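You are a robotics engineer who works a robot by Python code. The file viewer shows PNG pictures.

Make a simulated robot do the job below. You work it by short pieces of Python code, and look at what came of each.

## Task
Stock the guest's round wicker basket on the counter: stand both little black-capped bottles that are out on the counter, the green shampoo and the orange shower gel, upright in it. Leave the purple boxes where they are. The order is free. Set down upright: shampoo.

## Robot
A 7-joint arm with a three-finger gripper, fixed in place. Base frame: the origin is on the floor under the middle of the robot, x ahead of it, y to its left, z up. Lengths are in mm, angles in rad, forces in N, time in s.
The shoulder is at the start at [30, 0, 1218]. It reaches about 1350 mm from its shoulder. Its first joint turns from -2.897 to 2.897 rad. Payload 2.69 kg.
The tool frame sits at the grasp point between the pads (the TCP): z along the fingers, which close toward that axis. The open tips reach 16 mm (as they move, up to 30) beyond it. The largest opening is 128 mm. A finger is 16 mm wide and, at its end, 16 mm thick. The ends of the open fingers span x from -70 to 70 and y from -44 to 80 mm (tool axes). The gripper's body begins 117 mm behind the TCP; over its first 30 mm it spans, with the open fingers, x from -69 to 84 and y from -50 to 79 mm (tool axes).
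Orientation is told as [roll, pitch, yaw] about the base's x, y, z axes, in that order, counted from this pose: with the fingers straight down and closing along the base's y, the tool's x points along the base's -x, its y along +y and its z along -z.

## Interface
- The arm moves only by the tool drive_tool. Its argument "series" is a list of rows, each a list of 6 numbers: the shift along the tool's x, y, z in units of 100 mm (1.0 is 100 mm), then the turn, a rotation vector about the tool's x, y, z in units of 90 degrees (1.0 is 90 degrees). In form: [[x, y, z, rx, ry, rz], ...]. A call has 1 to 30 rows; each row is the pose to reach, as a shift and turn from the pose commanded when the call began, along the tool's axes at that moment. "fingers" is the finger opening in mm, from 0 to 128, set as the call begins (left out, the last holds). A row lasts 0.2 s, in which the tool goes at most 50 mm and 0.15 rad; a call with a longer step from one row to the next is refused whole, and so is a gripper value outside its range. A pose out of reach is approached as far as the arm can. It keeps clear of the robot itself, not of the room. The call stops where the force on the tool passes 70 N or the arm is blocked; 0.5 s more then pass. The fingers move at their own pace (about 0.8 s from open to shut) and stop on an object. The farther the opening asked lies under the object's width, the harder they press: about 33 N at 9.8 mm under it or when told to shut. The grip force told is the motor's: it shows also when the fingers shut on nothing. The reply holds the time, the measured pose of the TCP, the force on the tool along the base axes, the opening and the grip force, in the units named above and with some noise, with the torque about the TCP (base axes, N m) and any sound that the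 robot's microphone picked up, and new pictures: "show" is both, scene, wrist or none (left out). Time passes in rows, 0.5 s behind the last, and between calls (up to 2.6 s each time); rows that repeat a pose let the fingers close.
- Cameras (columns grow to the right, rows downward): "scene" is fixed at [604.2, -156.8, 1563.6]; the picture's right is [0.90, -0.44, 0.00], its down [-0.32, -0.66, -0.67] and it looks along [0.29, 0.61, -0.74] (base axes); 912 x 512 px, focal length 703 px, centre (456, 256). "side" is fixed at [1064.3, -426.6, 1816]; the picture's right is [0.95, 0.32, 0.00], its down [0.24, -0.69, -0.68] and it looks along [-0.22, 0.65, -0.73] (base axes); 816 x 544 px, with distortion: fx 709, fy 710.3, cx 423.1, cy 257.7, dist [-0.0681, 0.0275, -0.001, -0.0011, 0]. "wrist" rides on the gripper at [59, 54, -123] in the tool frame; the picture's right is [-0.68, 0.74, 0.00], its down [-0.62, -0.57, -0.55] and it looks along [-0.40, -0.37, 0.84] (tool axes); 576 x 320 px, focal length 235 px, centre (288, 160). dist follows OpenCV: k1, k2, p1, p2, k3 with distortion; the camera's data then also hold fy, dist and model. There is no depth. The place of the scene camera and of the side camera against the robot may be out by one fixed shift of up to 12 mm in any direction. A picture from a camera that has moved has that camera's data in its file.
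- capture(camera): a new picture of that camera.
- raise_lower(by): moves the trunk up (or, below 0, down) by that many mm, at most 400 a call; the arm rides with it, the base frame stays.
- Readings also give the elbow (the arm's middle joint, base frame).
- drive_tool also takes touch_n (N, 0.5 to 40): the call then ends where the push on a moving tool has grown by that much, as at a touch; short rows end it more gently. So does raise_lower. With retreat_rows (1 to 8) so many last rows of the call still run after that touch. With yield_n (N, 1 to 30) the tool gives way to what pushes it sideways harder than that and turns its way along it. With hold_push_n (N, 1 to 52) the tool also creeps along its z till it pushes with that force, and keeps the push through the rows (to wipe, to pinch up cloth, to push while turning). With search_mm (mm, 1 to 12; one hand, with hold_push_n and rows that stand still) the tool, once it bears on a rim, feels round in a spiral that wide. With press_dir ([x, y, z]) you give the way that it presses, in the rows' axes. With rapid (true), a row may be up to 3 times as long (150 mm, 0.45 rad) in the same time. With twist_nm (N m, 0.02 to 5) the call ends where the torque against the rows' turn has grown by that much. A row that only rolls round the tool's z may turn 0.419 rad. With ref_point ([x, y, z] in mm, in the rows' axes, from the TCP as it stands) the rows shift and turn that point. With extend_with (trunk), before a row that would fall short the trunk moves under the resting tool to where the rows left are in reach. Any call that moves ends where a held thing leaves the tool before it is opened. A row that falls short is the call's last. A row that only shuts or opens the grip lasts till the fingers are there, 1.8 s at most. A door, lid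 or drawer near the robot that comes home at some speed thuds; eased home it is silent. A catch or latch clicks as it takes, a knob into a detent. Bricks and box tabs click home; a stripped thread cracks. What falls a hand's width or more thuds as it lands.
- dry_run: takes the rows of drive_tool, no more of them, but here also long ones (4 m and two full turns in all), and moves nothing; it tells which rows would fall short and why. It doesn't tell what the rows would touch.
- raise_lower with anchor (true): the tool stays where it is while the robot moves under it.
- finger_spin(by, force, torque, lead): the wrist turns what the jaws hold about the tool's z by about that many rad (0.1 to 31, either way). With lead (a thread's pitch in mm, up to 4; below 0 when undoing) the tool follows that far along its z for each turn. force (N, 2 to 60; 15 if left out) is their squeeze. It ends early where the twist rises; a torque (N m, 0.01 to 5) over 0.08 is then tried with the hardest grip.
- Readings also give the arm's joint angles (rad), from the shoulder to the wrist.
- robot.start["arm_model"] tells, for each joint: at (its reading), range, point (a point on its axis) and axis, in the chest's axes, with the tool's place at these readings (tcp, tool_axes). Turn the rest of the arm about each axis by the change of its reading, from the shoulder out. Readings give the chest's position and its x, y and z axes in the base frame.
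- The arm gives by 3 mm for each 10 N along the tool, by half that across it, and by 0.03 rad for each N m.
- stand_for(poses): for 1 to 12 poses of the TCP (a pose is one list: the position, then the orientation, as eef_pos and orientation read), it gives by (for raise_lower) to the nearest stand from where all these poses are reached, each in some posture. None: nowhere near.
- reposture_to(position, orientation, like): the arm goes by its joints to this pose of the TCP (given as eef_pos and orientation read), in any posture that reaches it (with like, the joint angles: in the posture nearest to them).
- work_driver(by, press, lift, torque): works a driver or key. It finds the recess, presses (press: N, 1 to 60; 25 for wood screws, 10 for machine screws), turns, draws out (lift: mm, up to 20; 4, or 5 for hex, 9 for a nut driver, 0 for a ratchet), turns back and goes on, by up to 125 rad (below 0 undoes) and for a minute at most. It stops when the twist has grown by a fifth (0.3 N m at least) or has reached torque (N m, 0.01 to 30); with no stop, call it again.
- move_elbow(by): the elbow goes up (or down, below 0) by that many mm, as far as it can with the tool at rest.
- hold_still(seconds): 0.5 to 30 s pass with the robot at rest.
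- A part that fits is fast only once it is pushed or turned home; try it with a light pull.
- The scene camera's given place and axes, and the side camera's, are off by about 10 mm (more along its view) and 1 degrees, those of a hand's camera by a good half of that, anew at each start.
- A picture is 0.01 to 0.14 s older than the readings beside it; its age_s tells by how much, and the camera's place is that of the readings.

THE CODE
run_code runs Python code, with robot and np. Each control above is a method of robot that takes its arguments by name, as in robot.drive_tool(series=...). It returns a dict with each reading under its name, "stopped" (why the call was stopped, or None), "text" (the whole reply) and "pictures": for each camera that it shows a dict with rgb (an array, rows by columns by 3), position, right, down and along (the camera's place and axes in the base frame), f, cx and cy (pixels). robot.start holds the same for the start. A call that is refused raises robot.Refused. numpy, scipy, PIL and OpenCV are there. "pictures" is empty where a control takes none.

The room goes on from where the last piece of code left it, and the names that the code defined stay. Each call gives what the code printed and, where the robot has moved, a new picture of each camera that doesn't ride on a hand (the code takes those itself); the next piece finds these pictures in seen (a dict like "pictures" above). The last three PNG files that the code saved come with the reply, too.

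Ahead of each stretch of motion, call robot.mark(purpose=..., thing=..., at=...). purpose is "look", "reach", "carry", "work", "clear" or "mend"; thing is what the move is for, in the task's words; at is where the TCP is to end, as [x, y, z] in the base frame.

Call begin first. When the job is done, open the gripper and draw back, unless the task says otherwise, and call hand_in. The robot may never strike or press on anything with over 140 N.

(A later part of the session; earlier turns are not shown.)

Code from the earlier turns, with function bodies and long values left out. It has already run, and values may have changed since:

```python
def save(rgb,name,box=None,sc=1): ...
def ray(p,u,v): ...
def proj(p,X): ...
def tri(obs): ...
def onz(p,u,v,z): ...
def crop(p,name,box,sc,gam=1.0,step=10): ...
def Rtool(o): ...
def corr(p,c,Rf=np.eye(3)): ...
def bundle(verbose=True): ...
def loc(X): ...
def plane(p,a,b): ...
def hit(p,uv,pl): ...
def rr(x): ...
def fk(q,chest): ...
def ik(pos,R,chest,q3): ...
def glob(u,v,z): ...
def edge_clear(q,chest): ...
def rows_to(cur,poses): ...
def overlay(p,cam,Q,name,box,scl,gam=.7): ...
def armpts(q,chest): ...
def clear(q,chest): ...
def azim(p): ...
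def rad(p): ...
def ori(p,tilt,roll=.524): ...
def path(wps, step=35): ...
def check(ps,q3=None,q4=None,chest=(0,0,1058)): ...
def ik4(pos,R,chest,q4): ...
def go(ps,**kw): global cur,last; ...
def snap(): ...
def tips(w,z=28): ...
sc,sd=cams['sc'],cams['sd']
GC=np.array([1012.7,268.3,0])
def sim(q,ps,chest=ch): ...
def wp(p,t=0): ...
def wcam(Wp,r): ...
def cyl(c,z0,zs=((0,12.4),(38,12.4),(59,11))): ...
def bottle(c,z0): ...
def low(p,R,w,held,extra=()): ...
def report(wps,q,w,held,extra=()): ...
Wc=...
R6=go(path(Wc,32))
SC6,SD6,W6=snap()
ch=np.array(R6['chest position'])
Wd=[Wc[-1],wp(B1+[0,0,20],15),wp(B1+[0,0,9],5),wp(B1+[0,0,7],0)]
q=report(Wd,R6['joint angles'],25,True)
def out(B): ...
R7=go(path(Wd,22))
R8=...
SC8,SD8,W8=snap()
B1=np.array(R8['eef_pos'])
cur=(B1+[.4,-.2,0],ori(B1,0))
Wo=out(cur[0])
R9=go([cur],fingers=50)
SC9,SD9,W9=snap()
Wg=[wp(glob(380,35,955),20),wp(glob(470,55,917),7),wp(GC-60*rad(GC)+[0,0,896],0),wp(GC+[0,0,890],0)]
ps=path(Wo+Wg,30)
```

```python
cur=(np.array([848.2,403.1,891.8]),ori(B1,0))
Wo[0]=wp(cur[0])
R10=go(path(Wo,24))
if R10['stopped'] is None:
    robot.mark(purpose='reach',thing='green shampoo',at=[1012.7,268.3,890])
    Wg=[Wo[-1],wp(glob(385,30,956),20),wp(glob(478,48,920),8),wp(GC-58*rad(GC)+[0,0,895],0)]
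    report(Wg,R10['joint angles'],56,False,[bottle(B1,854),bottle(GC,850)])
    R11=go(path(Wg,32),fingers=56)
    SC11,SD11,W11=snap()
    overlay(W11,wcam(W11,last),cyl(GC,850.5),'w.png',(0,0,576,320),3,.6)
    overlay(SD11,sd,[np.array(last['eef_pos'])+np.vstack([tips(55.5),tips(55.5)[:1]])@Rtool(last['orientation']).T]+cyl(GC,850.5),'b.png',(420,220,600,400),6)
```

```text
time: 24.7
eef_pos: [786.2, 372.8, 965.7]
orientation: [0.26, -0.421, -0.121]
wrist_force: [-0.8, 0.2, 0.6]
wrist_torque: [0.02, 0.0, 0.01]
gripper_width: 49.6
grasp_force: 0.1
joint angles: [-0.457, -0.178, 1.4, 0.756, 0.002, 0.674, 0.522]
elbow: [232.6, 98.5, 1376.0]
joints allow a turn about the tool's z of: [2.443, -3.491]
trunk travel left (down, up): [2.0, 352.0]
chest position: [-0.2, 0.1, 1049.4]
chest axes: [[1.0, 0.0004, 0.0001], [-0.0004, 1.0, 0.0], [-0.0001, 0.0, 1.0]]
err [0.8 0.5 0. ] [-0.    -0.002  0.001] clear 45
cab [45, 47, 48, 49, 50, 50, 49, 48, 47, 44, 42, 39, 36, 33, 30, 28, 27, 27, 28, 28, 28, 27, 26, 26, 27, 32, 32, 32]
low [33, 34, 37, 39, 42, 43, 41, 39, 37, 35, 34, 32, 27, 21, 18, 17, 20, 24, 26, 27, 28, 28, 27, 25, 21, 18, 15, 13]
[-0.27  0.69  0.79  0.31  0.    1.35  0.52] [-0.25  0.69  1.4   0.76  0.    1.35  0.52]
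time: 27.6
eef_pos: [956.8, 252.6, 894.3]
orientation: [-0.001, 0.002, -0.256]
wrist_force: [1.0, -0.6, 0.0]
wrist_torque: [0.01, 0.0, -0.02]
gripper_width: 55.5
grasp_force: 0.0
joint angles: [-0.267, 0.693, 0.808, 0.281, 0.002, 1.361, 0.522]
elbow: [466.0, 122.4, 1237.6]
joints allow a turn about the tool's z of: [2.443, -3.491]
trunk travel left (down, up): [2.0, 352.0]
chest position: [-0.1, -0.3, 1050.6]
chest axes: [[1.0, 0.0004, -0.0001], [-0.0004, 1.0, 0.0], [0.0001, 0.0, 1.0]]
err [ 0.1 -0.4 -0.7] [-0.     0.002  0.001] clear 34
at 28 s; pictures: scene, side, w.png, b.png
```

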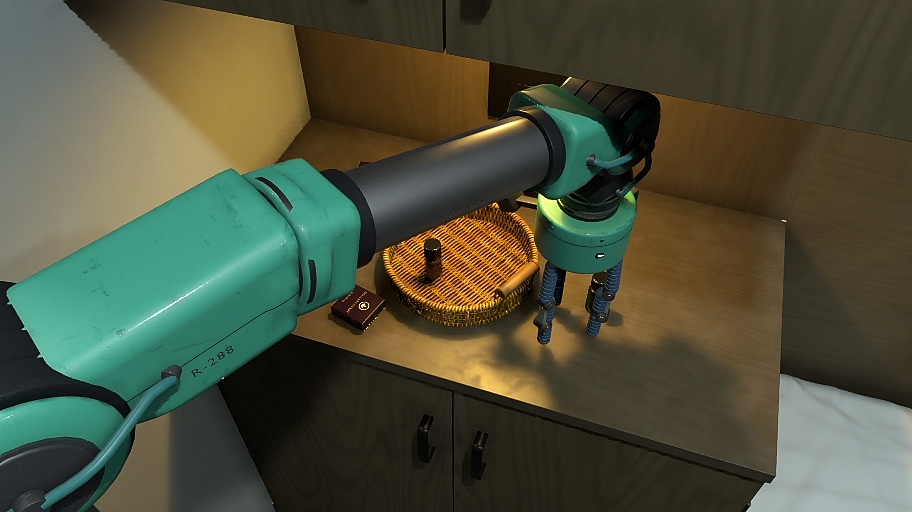

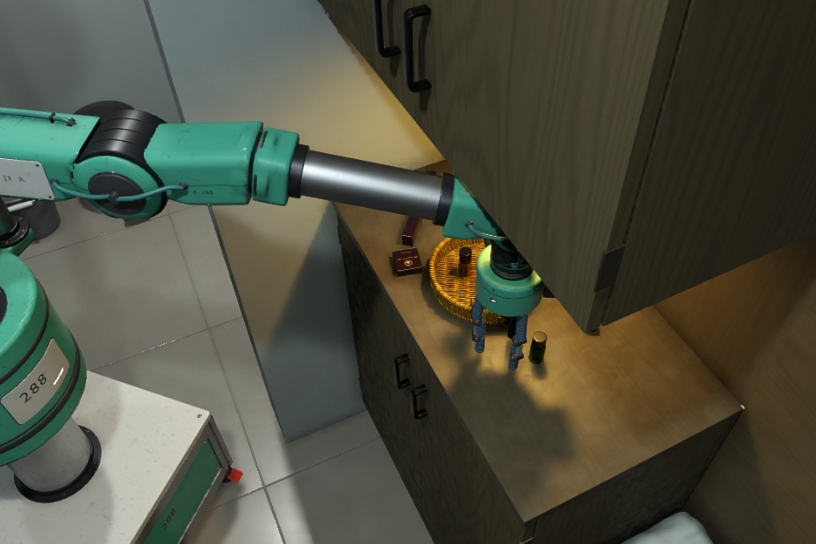

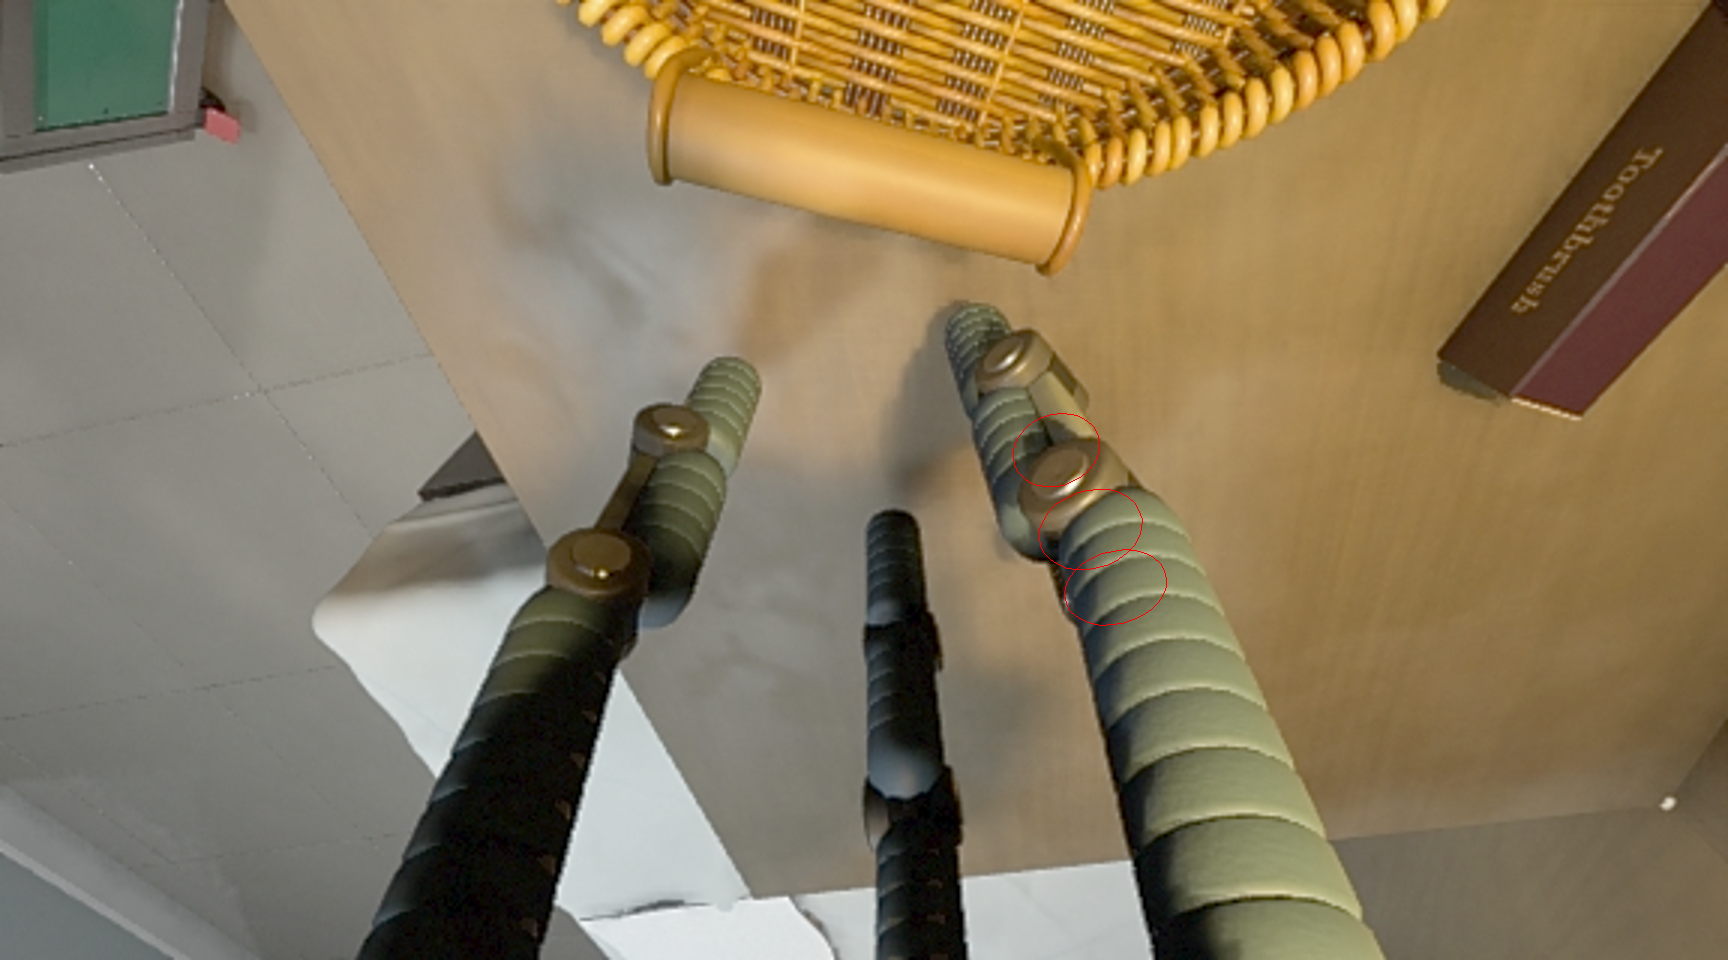

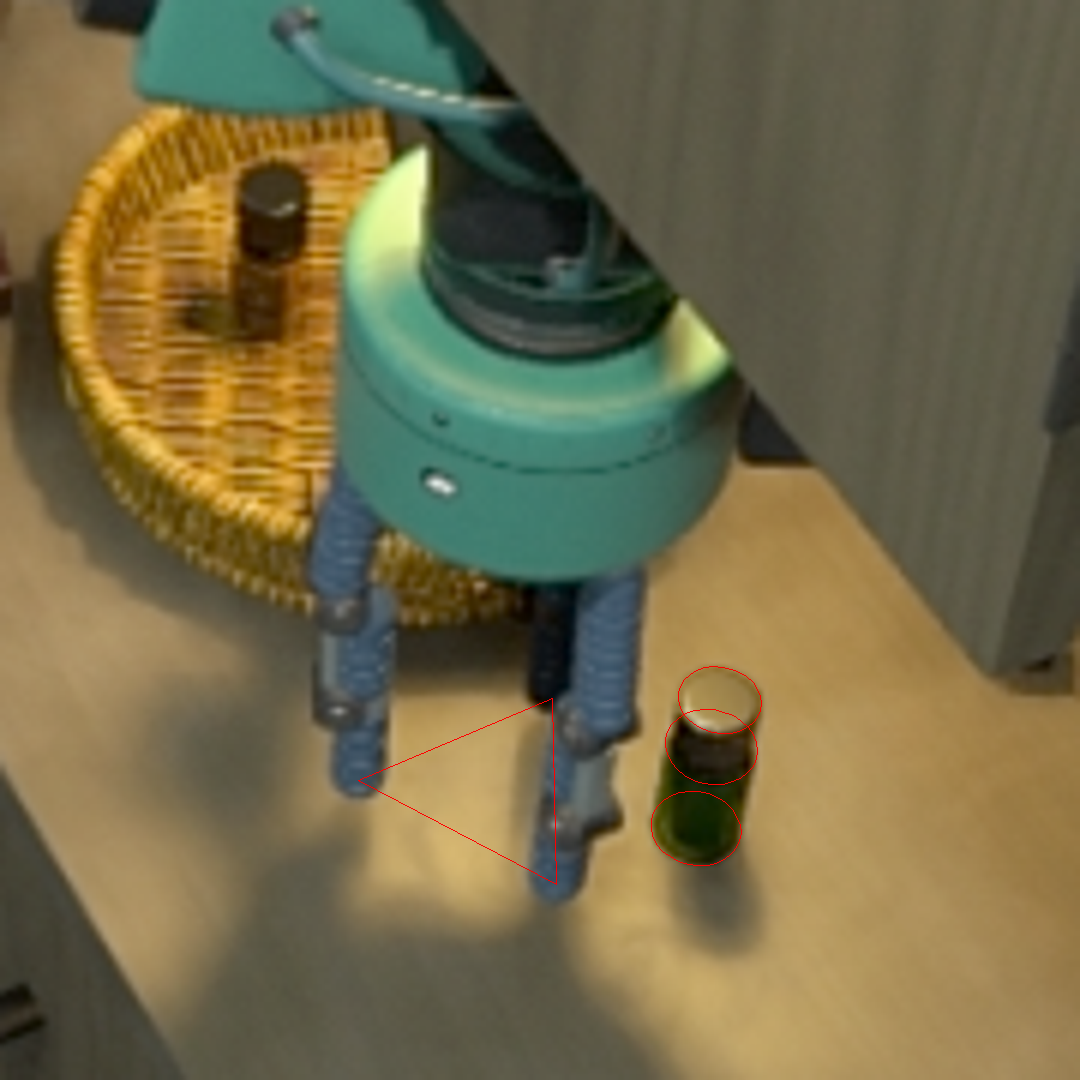

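```python
ps=path([wp(cur[0]),wp(GC+[0,-.3,890.5])],20)
d=robot.dry_run(series=rows_to(cur,ps))['text'];print(d)
if 'every row' in d:
    R12=go(ps)
    SC12,SD12,W12=snap()
    overlay(W12,wcam(W12,last),cyl(last['eef_pos'],850.5),'w.png',(160,40,440,260),4,.6)
```

```text
every row is in reach
time: 29.2
eef_pos: [1012.5, 268.5, 890.5]
orientation: [-0.001, 0.001, -0.256]
wrist_force: [0.0, -0.2, 0.0]
wrist_torque: [-0.01, 0.02, -0.04]
gripper_width: 55.5
grasp_force: 0.1
joint angles: [-0.265, 0.986, 0.515, 0.173, 0.002, 1.47, 0.522]
elbow: [519.4, 133.7, 1176.1]
joints allow a turn about the tool's z of: [2.443, -3.491]
trunk travel left (down, up): [2.0, 352.0]
chest position: [0.0, -0.2, 1050.6]
chest axes: [[1.0, 0.0004, -0.0002], [-0.0004, 1.0, -0.0001], [0.0002, 0.0001, 1.0]]
err [-0.2  0.5  0. ] [-0.001  0.001  0.002] clear 45
at 29 s; pictures: scene, side, w.png
```

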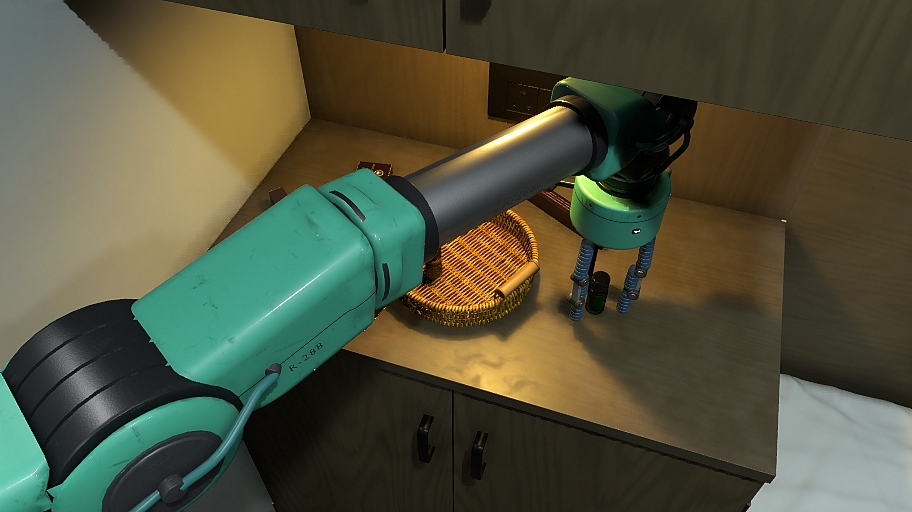

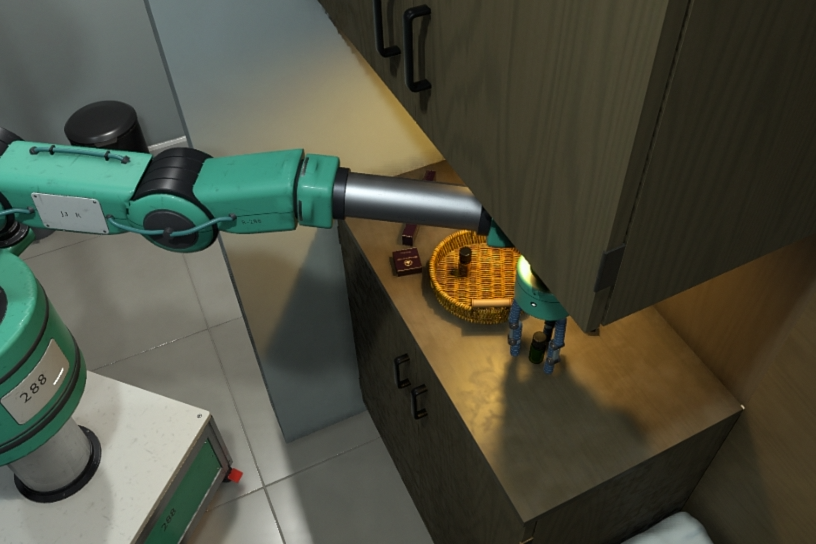

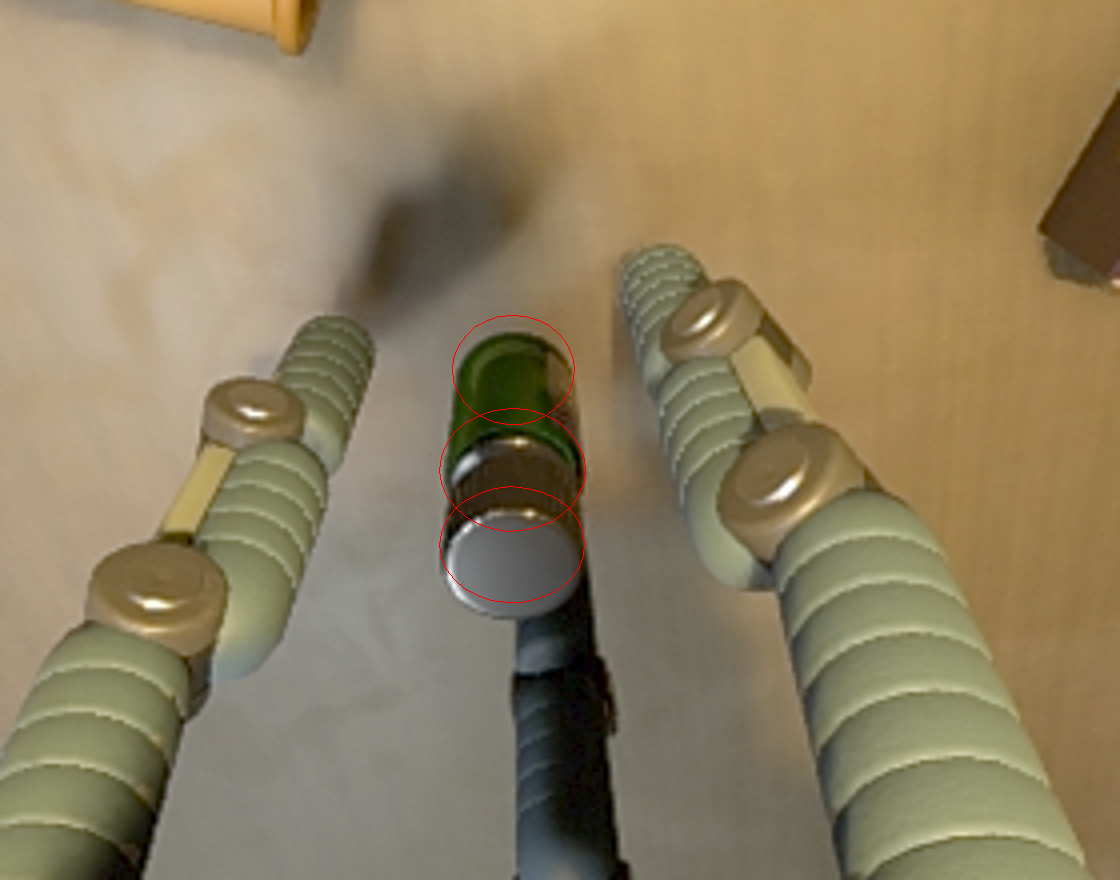

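```python
R13=go([cur],fingers=18)
SC13,SD13,W13=snap()
crop(W13,'w.png',(160,40,440,260),4,.6,20)
B2=glob(371,133,894);ex=[bottle(B1,854)]
Wc=[wp(cur[0]),wp(cur[0]-8*rad(GC)+[0,0,13],3),wp(glob(492,100,925),16),wp(glob(430,50,958),24),wp(glob(368,72,962),27),wp(glob(361,112,948),25)]
Wd=[Wc[-1],wp(B2+[0,0,21]-4*rad(B2),15),wp(B2+[0,0,9],5),wp(B2+[0,0,7],0)]
q=report(Wc+Wd[1:],R13['joint angles'],25,True,ex)
report(out(B2),q,50,False,ex+[bottle(B2,854)])
ps=path(Wc+Wd[1:],26);print(len(ps),robot.dry_run(series=rows_to(cur,ps))['text'])
```

```text
time: 30.2
eef_pos: [1012.6, 268.6, 890.1]
orientation: [-0.001, 0.001, -0.256]
wrist_force: [-0.2, -0.5, -0.3]
mean force: [-0.12, 0.14, -0.08]
wrist_torque: [-0.01, 0.0, -0.01]
gripper_width: 23.8
grasp_force: 16.9
joint angles: [-0.265, 0.986, 0.515, 0.173, 0.002, 1.47, 0.522]
elbow: [519.4, 133.7, 1176.1]
joints allow a turn about the tool's z of: [2.443, -3.491]
trunk travel left (down, up): [2.0, 352.0]
chest position: [0.0, -0.2, 1050.6]
chest axes: [[1.0, 0.0004, -0.0002], [-0.0004, 1.0, -0.0001], [0.0002, 0.0001, 1.0]]
err [-0.1  0.6 -0.4] [-0.001  0.001  0.002] clear 45
cab [42, 36, 29, 25, 23, 23, 21, 22, 24, 26, 27, 28, 29, 28, 27, 30, 34, 39, 43, 46, 48, 47, 45, 42, 37, 31, 27, 27, 30, 30, 29, 28, 27, 25, 23, 22, 23, 20, 19, 18, 18]
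low [51, 51, 47, 43, 39, 37, 35, 34, 34, 34, 33, 32, 28, 25, 22, 20, 19, 20, 21, 21, 19, 19, 20, 24, 25, 24, 26, 25, 24, 22, 21, 18, 15, 13, 12, 11, 11, 11, 11, 11, 11]
[-0.4   0.54  0.94  0.34  0.    1.32  0.52] [-0.26  0.96  1.42  0.63  0.    1.45  0.52]
cab [23, 23, 23, 23, 22, 21, 22, 24, 26, 28, 30, 32, 31, 29, 29, 32, 37, 43, 46]
low [2, 2, 1, 1, 1, 3, 6, 9, 10, 10, 11, 14, 17, 21, 20, 20, 22, 26, 28]
[-0.4  -0.16  1.45  0.65  0.    0.71  0.52] [-0.4   0.53  1.45  0.65  0.    1.29  0.52]
20 every row is in reach
at 30 s; pictures: scene, side, w.png
```

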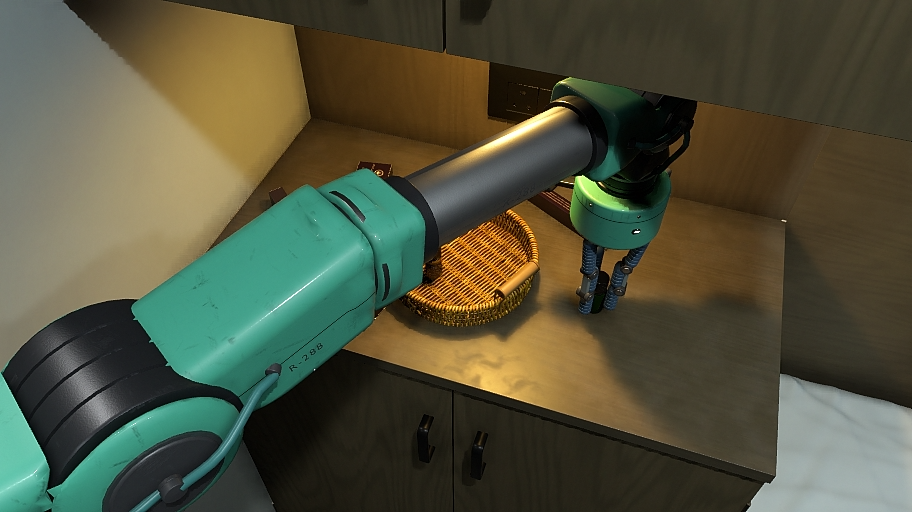

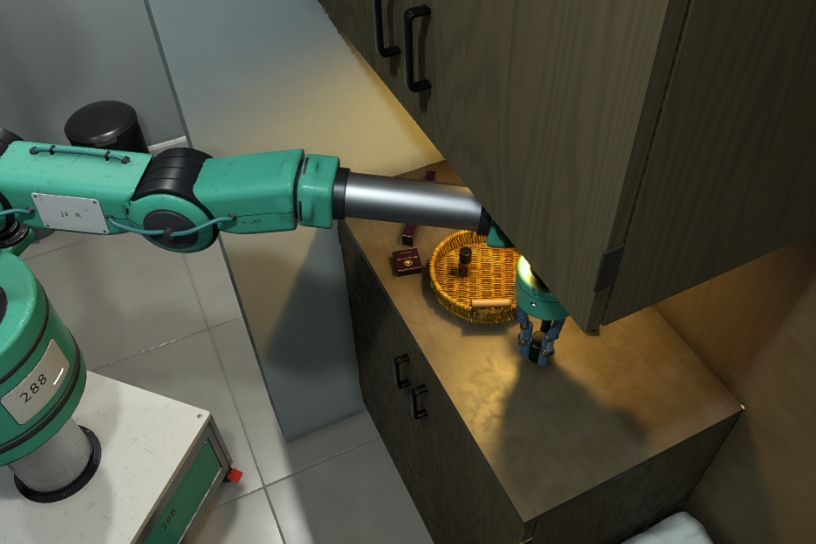

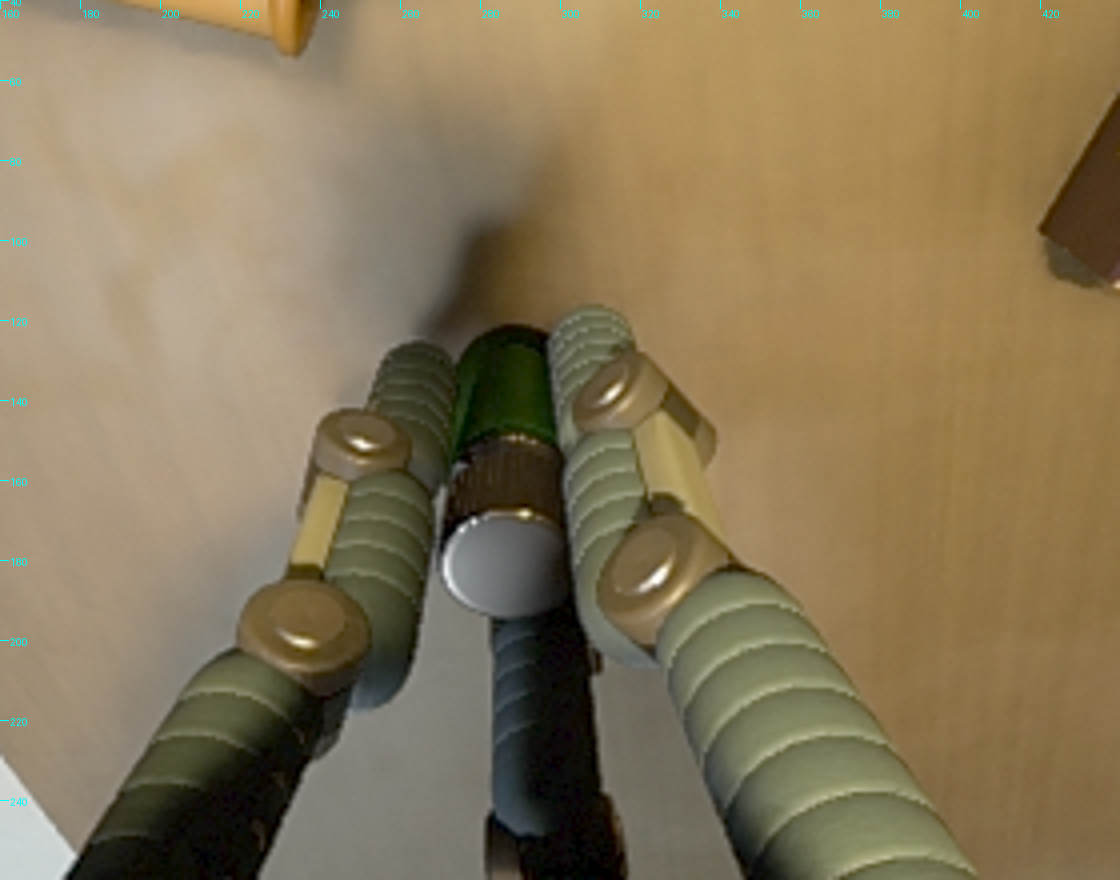

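```python
for v in range(125,175,5):
    print(v,[low(glob(u,v,893),ori(glob(u,v,893),0),46,False,ex) for u in range(355,395,5)], check([(glob(372,v,900),ori(glob(372,v,900),0))],q4=.35,chest=ch))
```

```text
125 [0, 4, 4, 0, -4, -9, -13, -15] [20]
130 [4, 7, 7, 2, -2, -7, -11, -14] [19]
135 [7, 11, 9, 4, 0, -5, -9, -13] [19]
140 [11, 14, 11, 7, 2, -2, -7, -11] [18]
145 [16, 18, 13, 9, 4, 0, -5, -9] [17]
150 [16, 20, 16, 11, 7, 2, -3, -7] [17]
155 [13, 17, 18, 13, 9, 4, 0, -5] [16]
160 [10, 15, 19, 15, 11, 6, 1, -3] [15]
165 [8, 13, 17, 15, 11, 6, 1, -3] [15]
170 [7, 11, 16, 15, 10, 5, 1, -4] [14]
at 30 s; pictures: none, as the robot has not moved
```

```python
B2=glob(363,151,894)
Wc=[wp(cur[0]),wp(cur[0]-8*rad(GC)+[0,0,13],3),wp(glob(492,100,925),16),wp(glob(432,56,958),25),wp(glob(372,80,962),28),wp(glob(360,128,946),27),wp(B2+[0,0,21]-4*rad(B2),16),wp(B2+[0,0,8],6),wp(B2+[0,0,5],0)]
q=report(Wc,R13['joint angles'],25,True,ex)
report(out(B2),q,48,False,ex+[bottle(B2,854)])
ps=path(Wc,26);print(len(ps),robot.dry_run(series=rows_to(cur,ps))['text'])
```

```text
cab [42, 36, 29, 25, 23, 23, 21, 22, 24, 26, 27, 29, 29, 28, 28, 31, 35, 40, 44, 46, 47, 46, 43, 39, 35, 31, 30, 32, 34, 33, 31, 28, 26, 25, 22, 24, 22, 20, 19, 19, 18, 19]
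low [51, 51, 47, 43, 39, 37, 35, 34, 34, 34, 33, 32, 28, 25, 22, 20, 19, 19, 19, 15, 14, 15, 16, 20, 24, 27, 28, 26, 25, 24, 24, 23, 21, 21, 20, 20, 20, 20, 20, 20, 20, 20]
[-0.41  0.6   0.89  0.32  0.    1.33  0.52] [-0.26  0.96  1.42  0.61  0.    1.45  0.52]
cab [22, 21, 20, 19, 20, 20, 18, 20, 22, 23, 24, 26, 28, 27, 24, 24, 28, 31, 34]
low [11, 10, 10, 10, 10, 10, 9, 9, 10, 10, 11, 13, 16, 21, 24, 23, 24, 24, 24]
[-0.41 -0.12  1.43  0.62  0.    0.72  0.52] [-0.41  0.59  1.43  0.62  0.    1.31  0.52]
21 every row is in reach
at 30 s; pictures: scene, side
```

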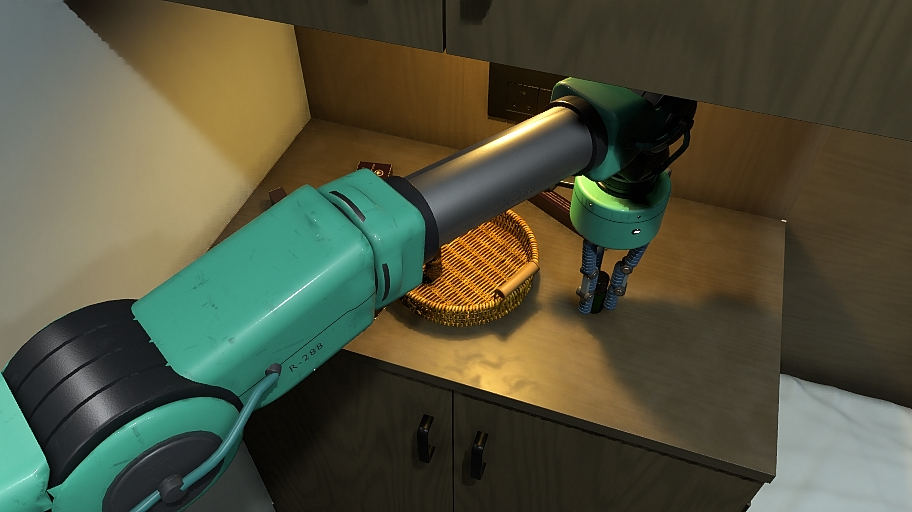

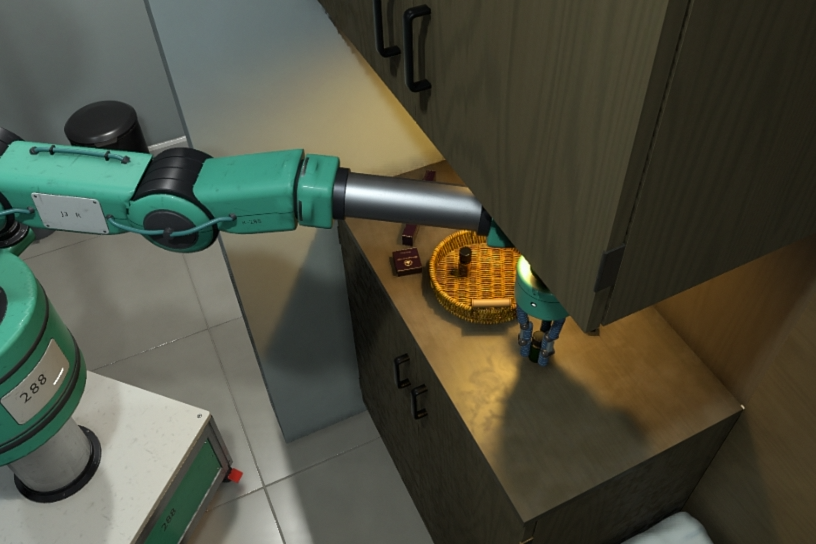

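```python
Wc[3]=wp(glob(432,54,963),25);Wc[4]=wp(glob(372,78,966),28)
robot.mark(purpose='carry',thing='green shampoo',at=[float(x) for x in B2])
R14=go(path(Wc,24))
if R14['stopped'] is None and np.linalg.norm(R14['wrist_force'])<3:
    R15=go([(B2+[0,0,z],ori(B2,0)) for z in np.arange(3.8,-5,-1.2)],touch_n=1.8)
SC15,SD15,W15=snap()
crop(W15,'w.png',(160,20,440,260),4,.5,20)
```

```text
time: 35.3
eef_pos: [891.1, 375.3, 897.5]
orientation: [0.0, -0.003, -0.114]
wrist_force: [-0.5, 0.2, -1.0]
wrist_torque: [-0.01, -0.01, -0.01]
gripper_width: 23.8
grasp_force: 16.5
joint angles: [-0.41, 0.602, 0.848, 0.382, -0.002, 1.306, 0.524]
elbow: [429.2, 174.2, 1268.7]
joints allow a turn about the tool's z of: [2.443, -3.491]
trunk travel left (down, up): [2.0, 352.0]
chest position: [0.0, -0.2, 1050.6]
chest axes: [[1.0, 0.0004, -0.0002], [-0.0004, 1.0, -0.0001], [0.0002, 0.0001, 1.0]]
err [ 0.2  0.8 -1.5] [-0.    -0.003 -0.   ] clear 16
time: 36.8
eef_pos: [890.3, 373.8, 896.9]
orientation: [0.0, -0.005, -0.114]
wrist_force: [1.3, 0.1, 2.0]
wrist_torque: [-0.01, 0.0, 0.02]
gripper_width: 23.8
grasp_force: 16.2
joint angles: [-0.41, 0.6, 0.85, 0.387, -0.002, 1.302, 0.525]
elbow: [428.3, 174.7, 1266.6]
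joints allow a turn about the tool's z of: [2.443, -3.491]
trunk travel left (down, up): [2.0, 352.0]
chest position: [-0.1, -0.2, 1050.6]
chest axes: [[1.0, 0.0004, -0.0001], [-0.0004, 1.0, -0.0001], [0.0001, 0.0001, 1.0]]
stopped in row 5: the force on the tool changed by as much as was asked; the commanded pose now lies on the row's line, as far along as the tool got
err [-0.6 -0.7  7.5] [-0.001 -0.005 -0.   ] clear 17
at 37 s; pictures: scene, side, w.png
```

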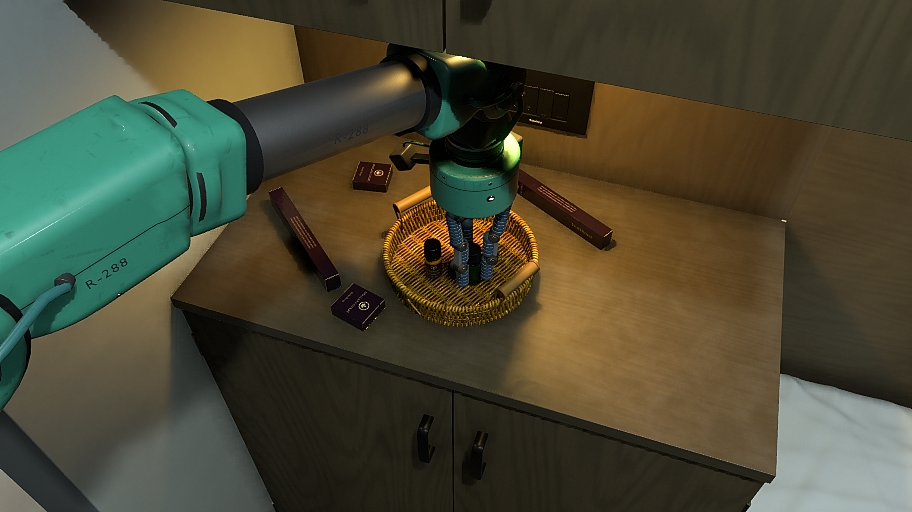

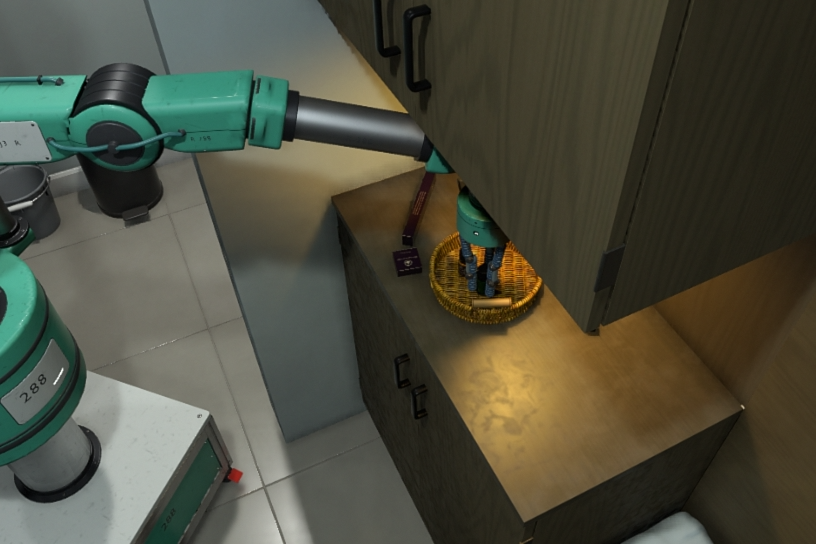

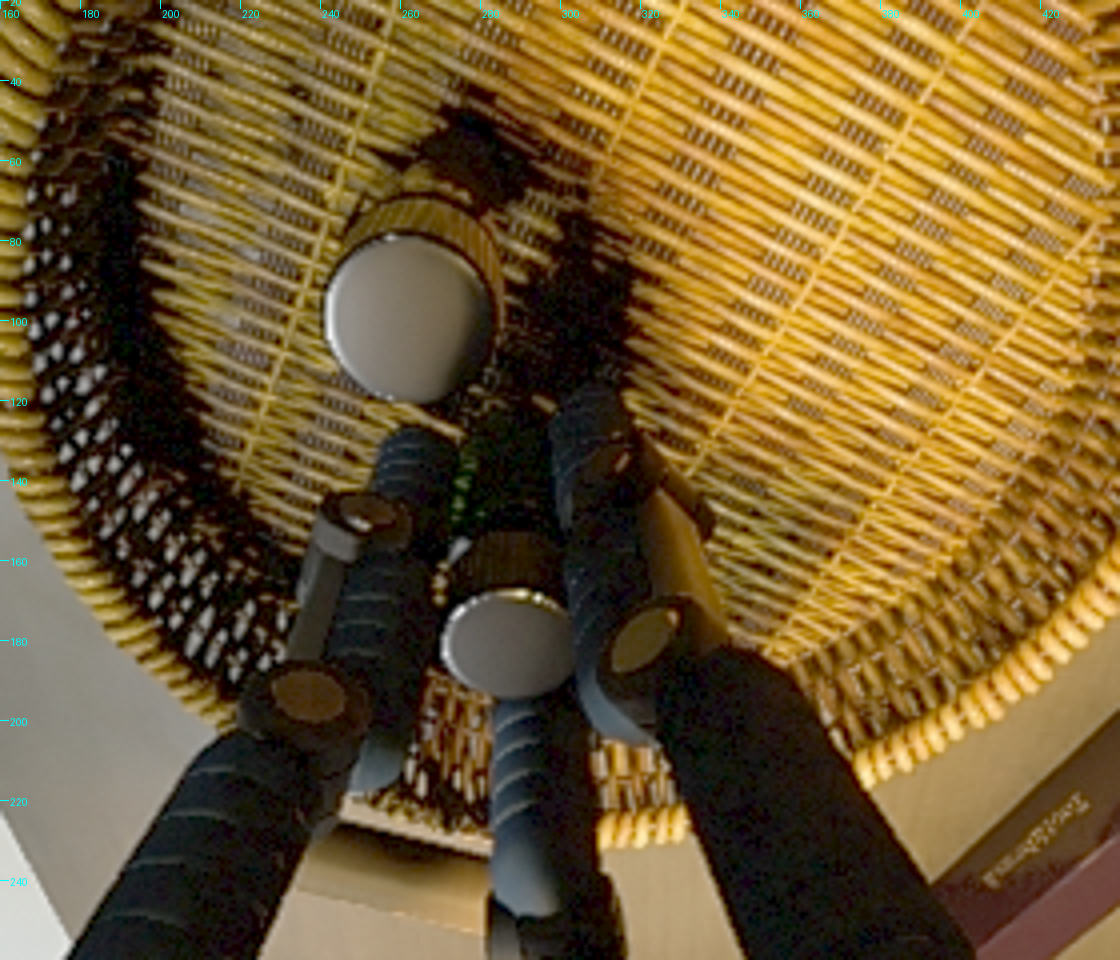

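```python
B2=np.array(R15['eef_pos']);cur=(B2+[.5,.6,0],ori(B2,0))
END=glob(300,-45,985)
robot.mark(purpose='clear',thing='green shampoo',at=[float(x) for x in END])
R16=go([cur],fingers=49)
SC16,SD16,W16=snap()
crop(W16,'w.png',(160,20,440,260),4,.5,20)
cur=(np.array(R16['eef_pos']),ori(B2,0))
Wo=out(np.r_[cur[0][:2],894.5]);Wo[0]=wp(cur[0]);Wo.append(wp(END,25))
report(Wo,R16['joint angles'],48.5,False,ex+[bottle(B2,855)])
print(robot.dry_run(series=rows_to(cur,path(Wo,24)))['text'])
```

```text
time: 38.0
eef_pos: [891.2, 374.5, 894.1]
orientation: [0.0, -0.005, -0.114]
wrist_force: [0.1, -1.1, 0.4]
mean force: [-0.01, 0.24, 1.05]
wrist_torque: [0.0, -0.01, 0.01]
gripper_width: 48.4
grasp_force: 0.0
joint angles: [-0.41, 0.602, 0.85, 0.386, -0.002, 1.3, 0.525]
elbow: [430.7, 175.6, 1265.9]
joints allow a turn about the tool's z of: [2.443, -3.491]
trunk travel left (down, up): [2.0, 352.0]
chest position: [0.0, -0.2, 1050.6]
chest axes: [[1.0, 0.0004, -0.0002], [-0.0004, 1.0, -0.0001], [0.0002, 0.0001, 1.0]]
err [ 0.4  0.1 -2.8] [-0.001 -0.005  0.   ] clear 18
cab [18, 17, 16, 16, 16, 18, 15, 18, 18, 20, 22, 25, 26, 26, 24, 24, 28, 33, 39, 45, 53, 61, 69, 77, 86, 95, 103, 112, 121, 127, 129]
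low [10, 10, 9, 9, 9, 9, 9, 9, 10, 10, 11, 12, 15, 19, 23, 23, 24, 24, 28, 34, 41, 50, 58, 62, 67, 74, 81, 89, 97, 103, 106]
[-0.39 -0.46  1.47  0.99  0.    0.71  0.52] [-0.39  0.59  1.47  0.99  0.    1.29  0.52]
every row is in reach
at 38 s; pictures: scene, side, w.png
```

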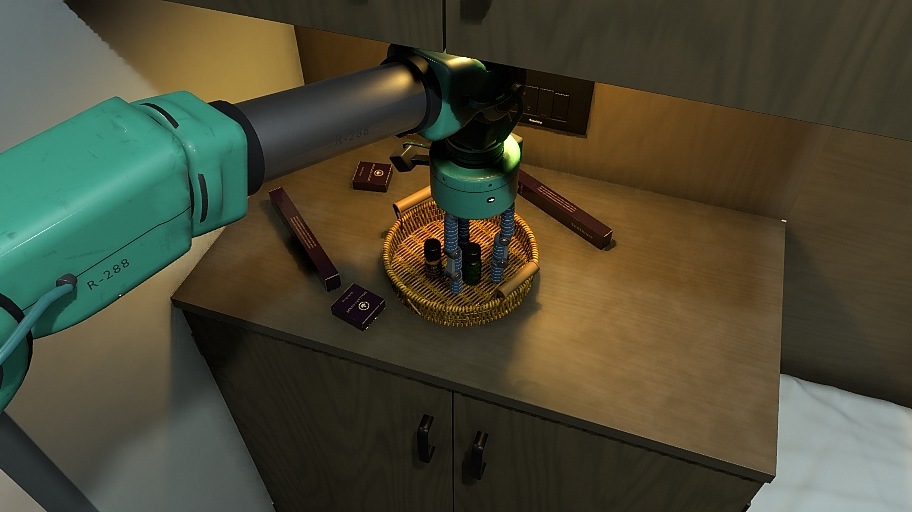

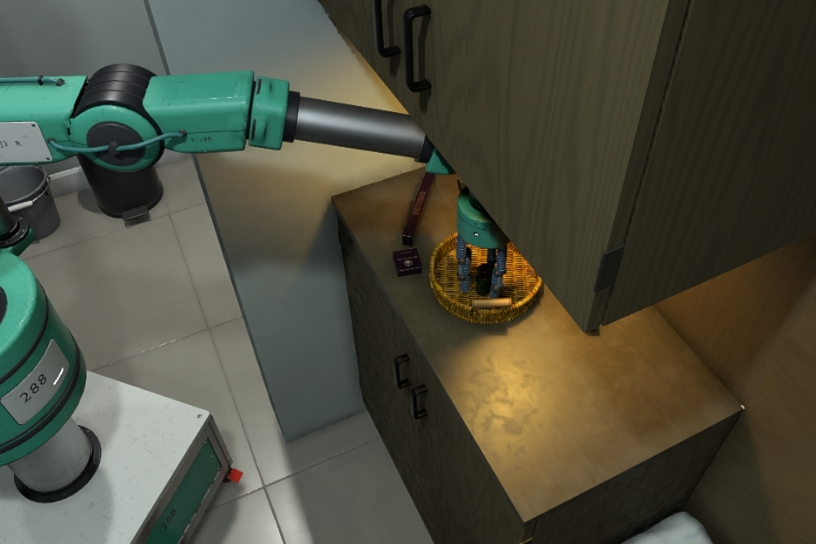

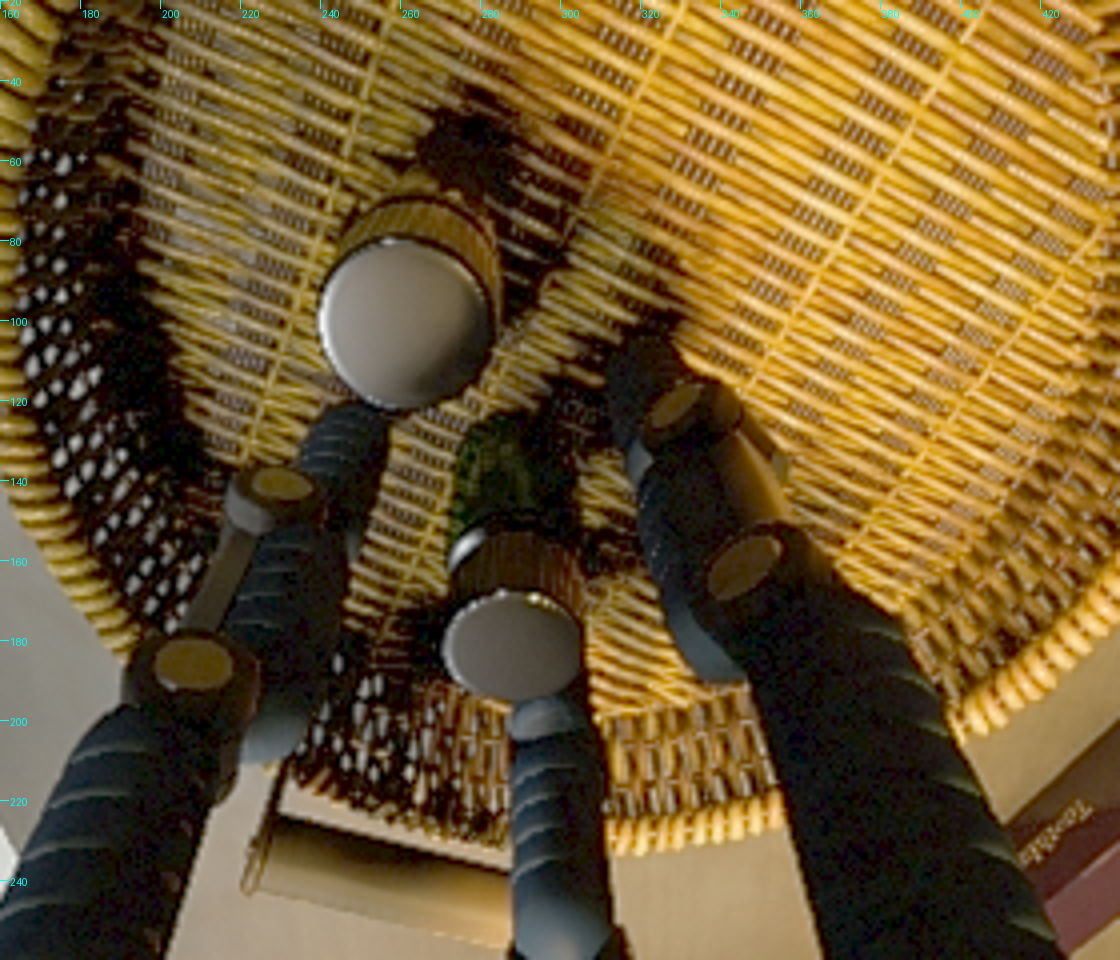

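```python
END=glob(300,-25,990);Wo[-1]=wp(END,22)
robot.mark(purpose='clear',thing='green shampoo',at=[float(x) for x in END])
R17=go(path(Wo,23))
SC17,SD17,W17=snap()
overlay(SC17,sc,cyl(B1,854)+cyl(B2,854),'a.png',(360,170,560,340),6,.7)
crop(SD17,'b.png',(400,200,560,340),7,.7,20)
crop(W17,'w.png',(0,0,576,320),3,.6,20)
```

```text
time: 41.9
eef_pos: [721.4, 294.1, 990.8]
orientation: [0.202, -0.334, -0.147]
wrist_force: [0.6, -0.4, 0.1]
wrist_torque: [-0.03, 0.03, 0.03]
gripper_width: 48.4
grasp_force: 0.0
joint angles: [-0.4, -0.372, 1.408, 0.937, 0.005, 0.778, 0.511]
elbow: [176.2, 64.7, 1409.6]
joints allow a turn about the tool's z of: [2.443, -3.491]
trunk travel left (down, up): [2.0, 352.0]
chest position: [0.3, -0.5, 1050.5]
chest axes: [[1.0, 0.0004, -0.0001], [-0.0004, 1.0, -0.0001], [0.0001, 0.0001, 1.0]]
err [-0.3 -1.   0.8] [ 0.002 -0.004  0.008] clear 98
at 42 s; pictures: scene, side, a.png, b.png, w.png
```

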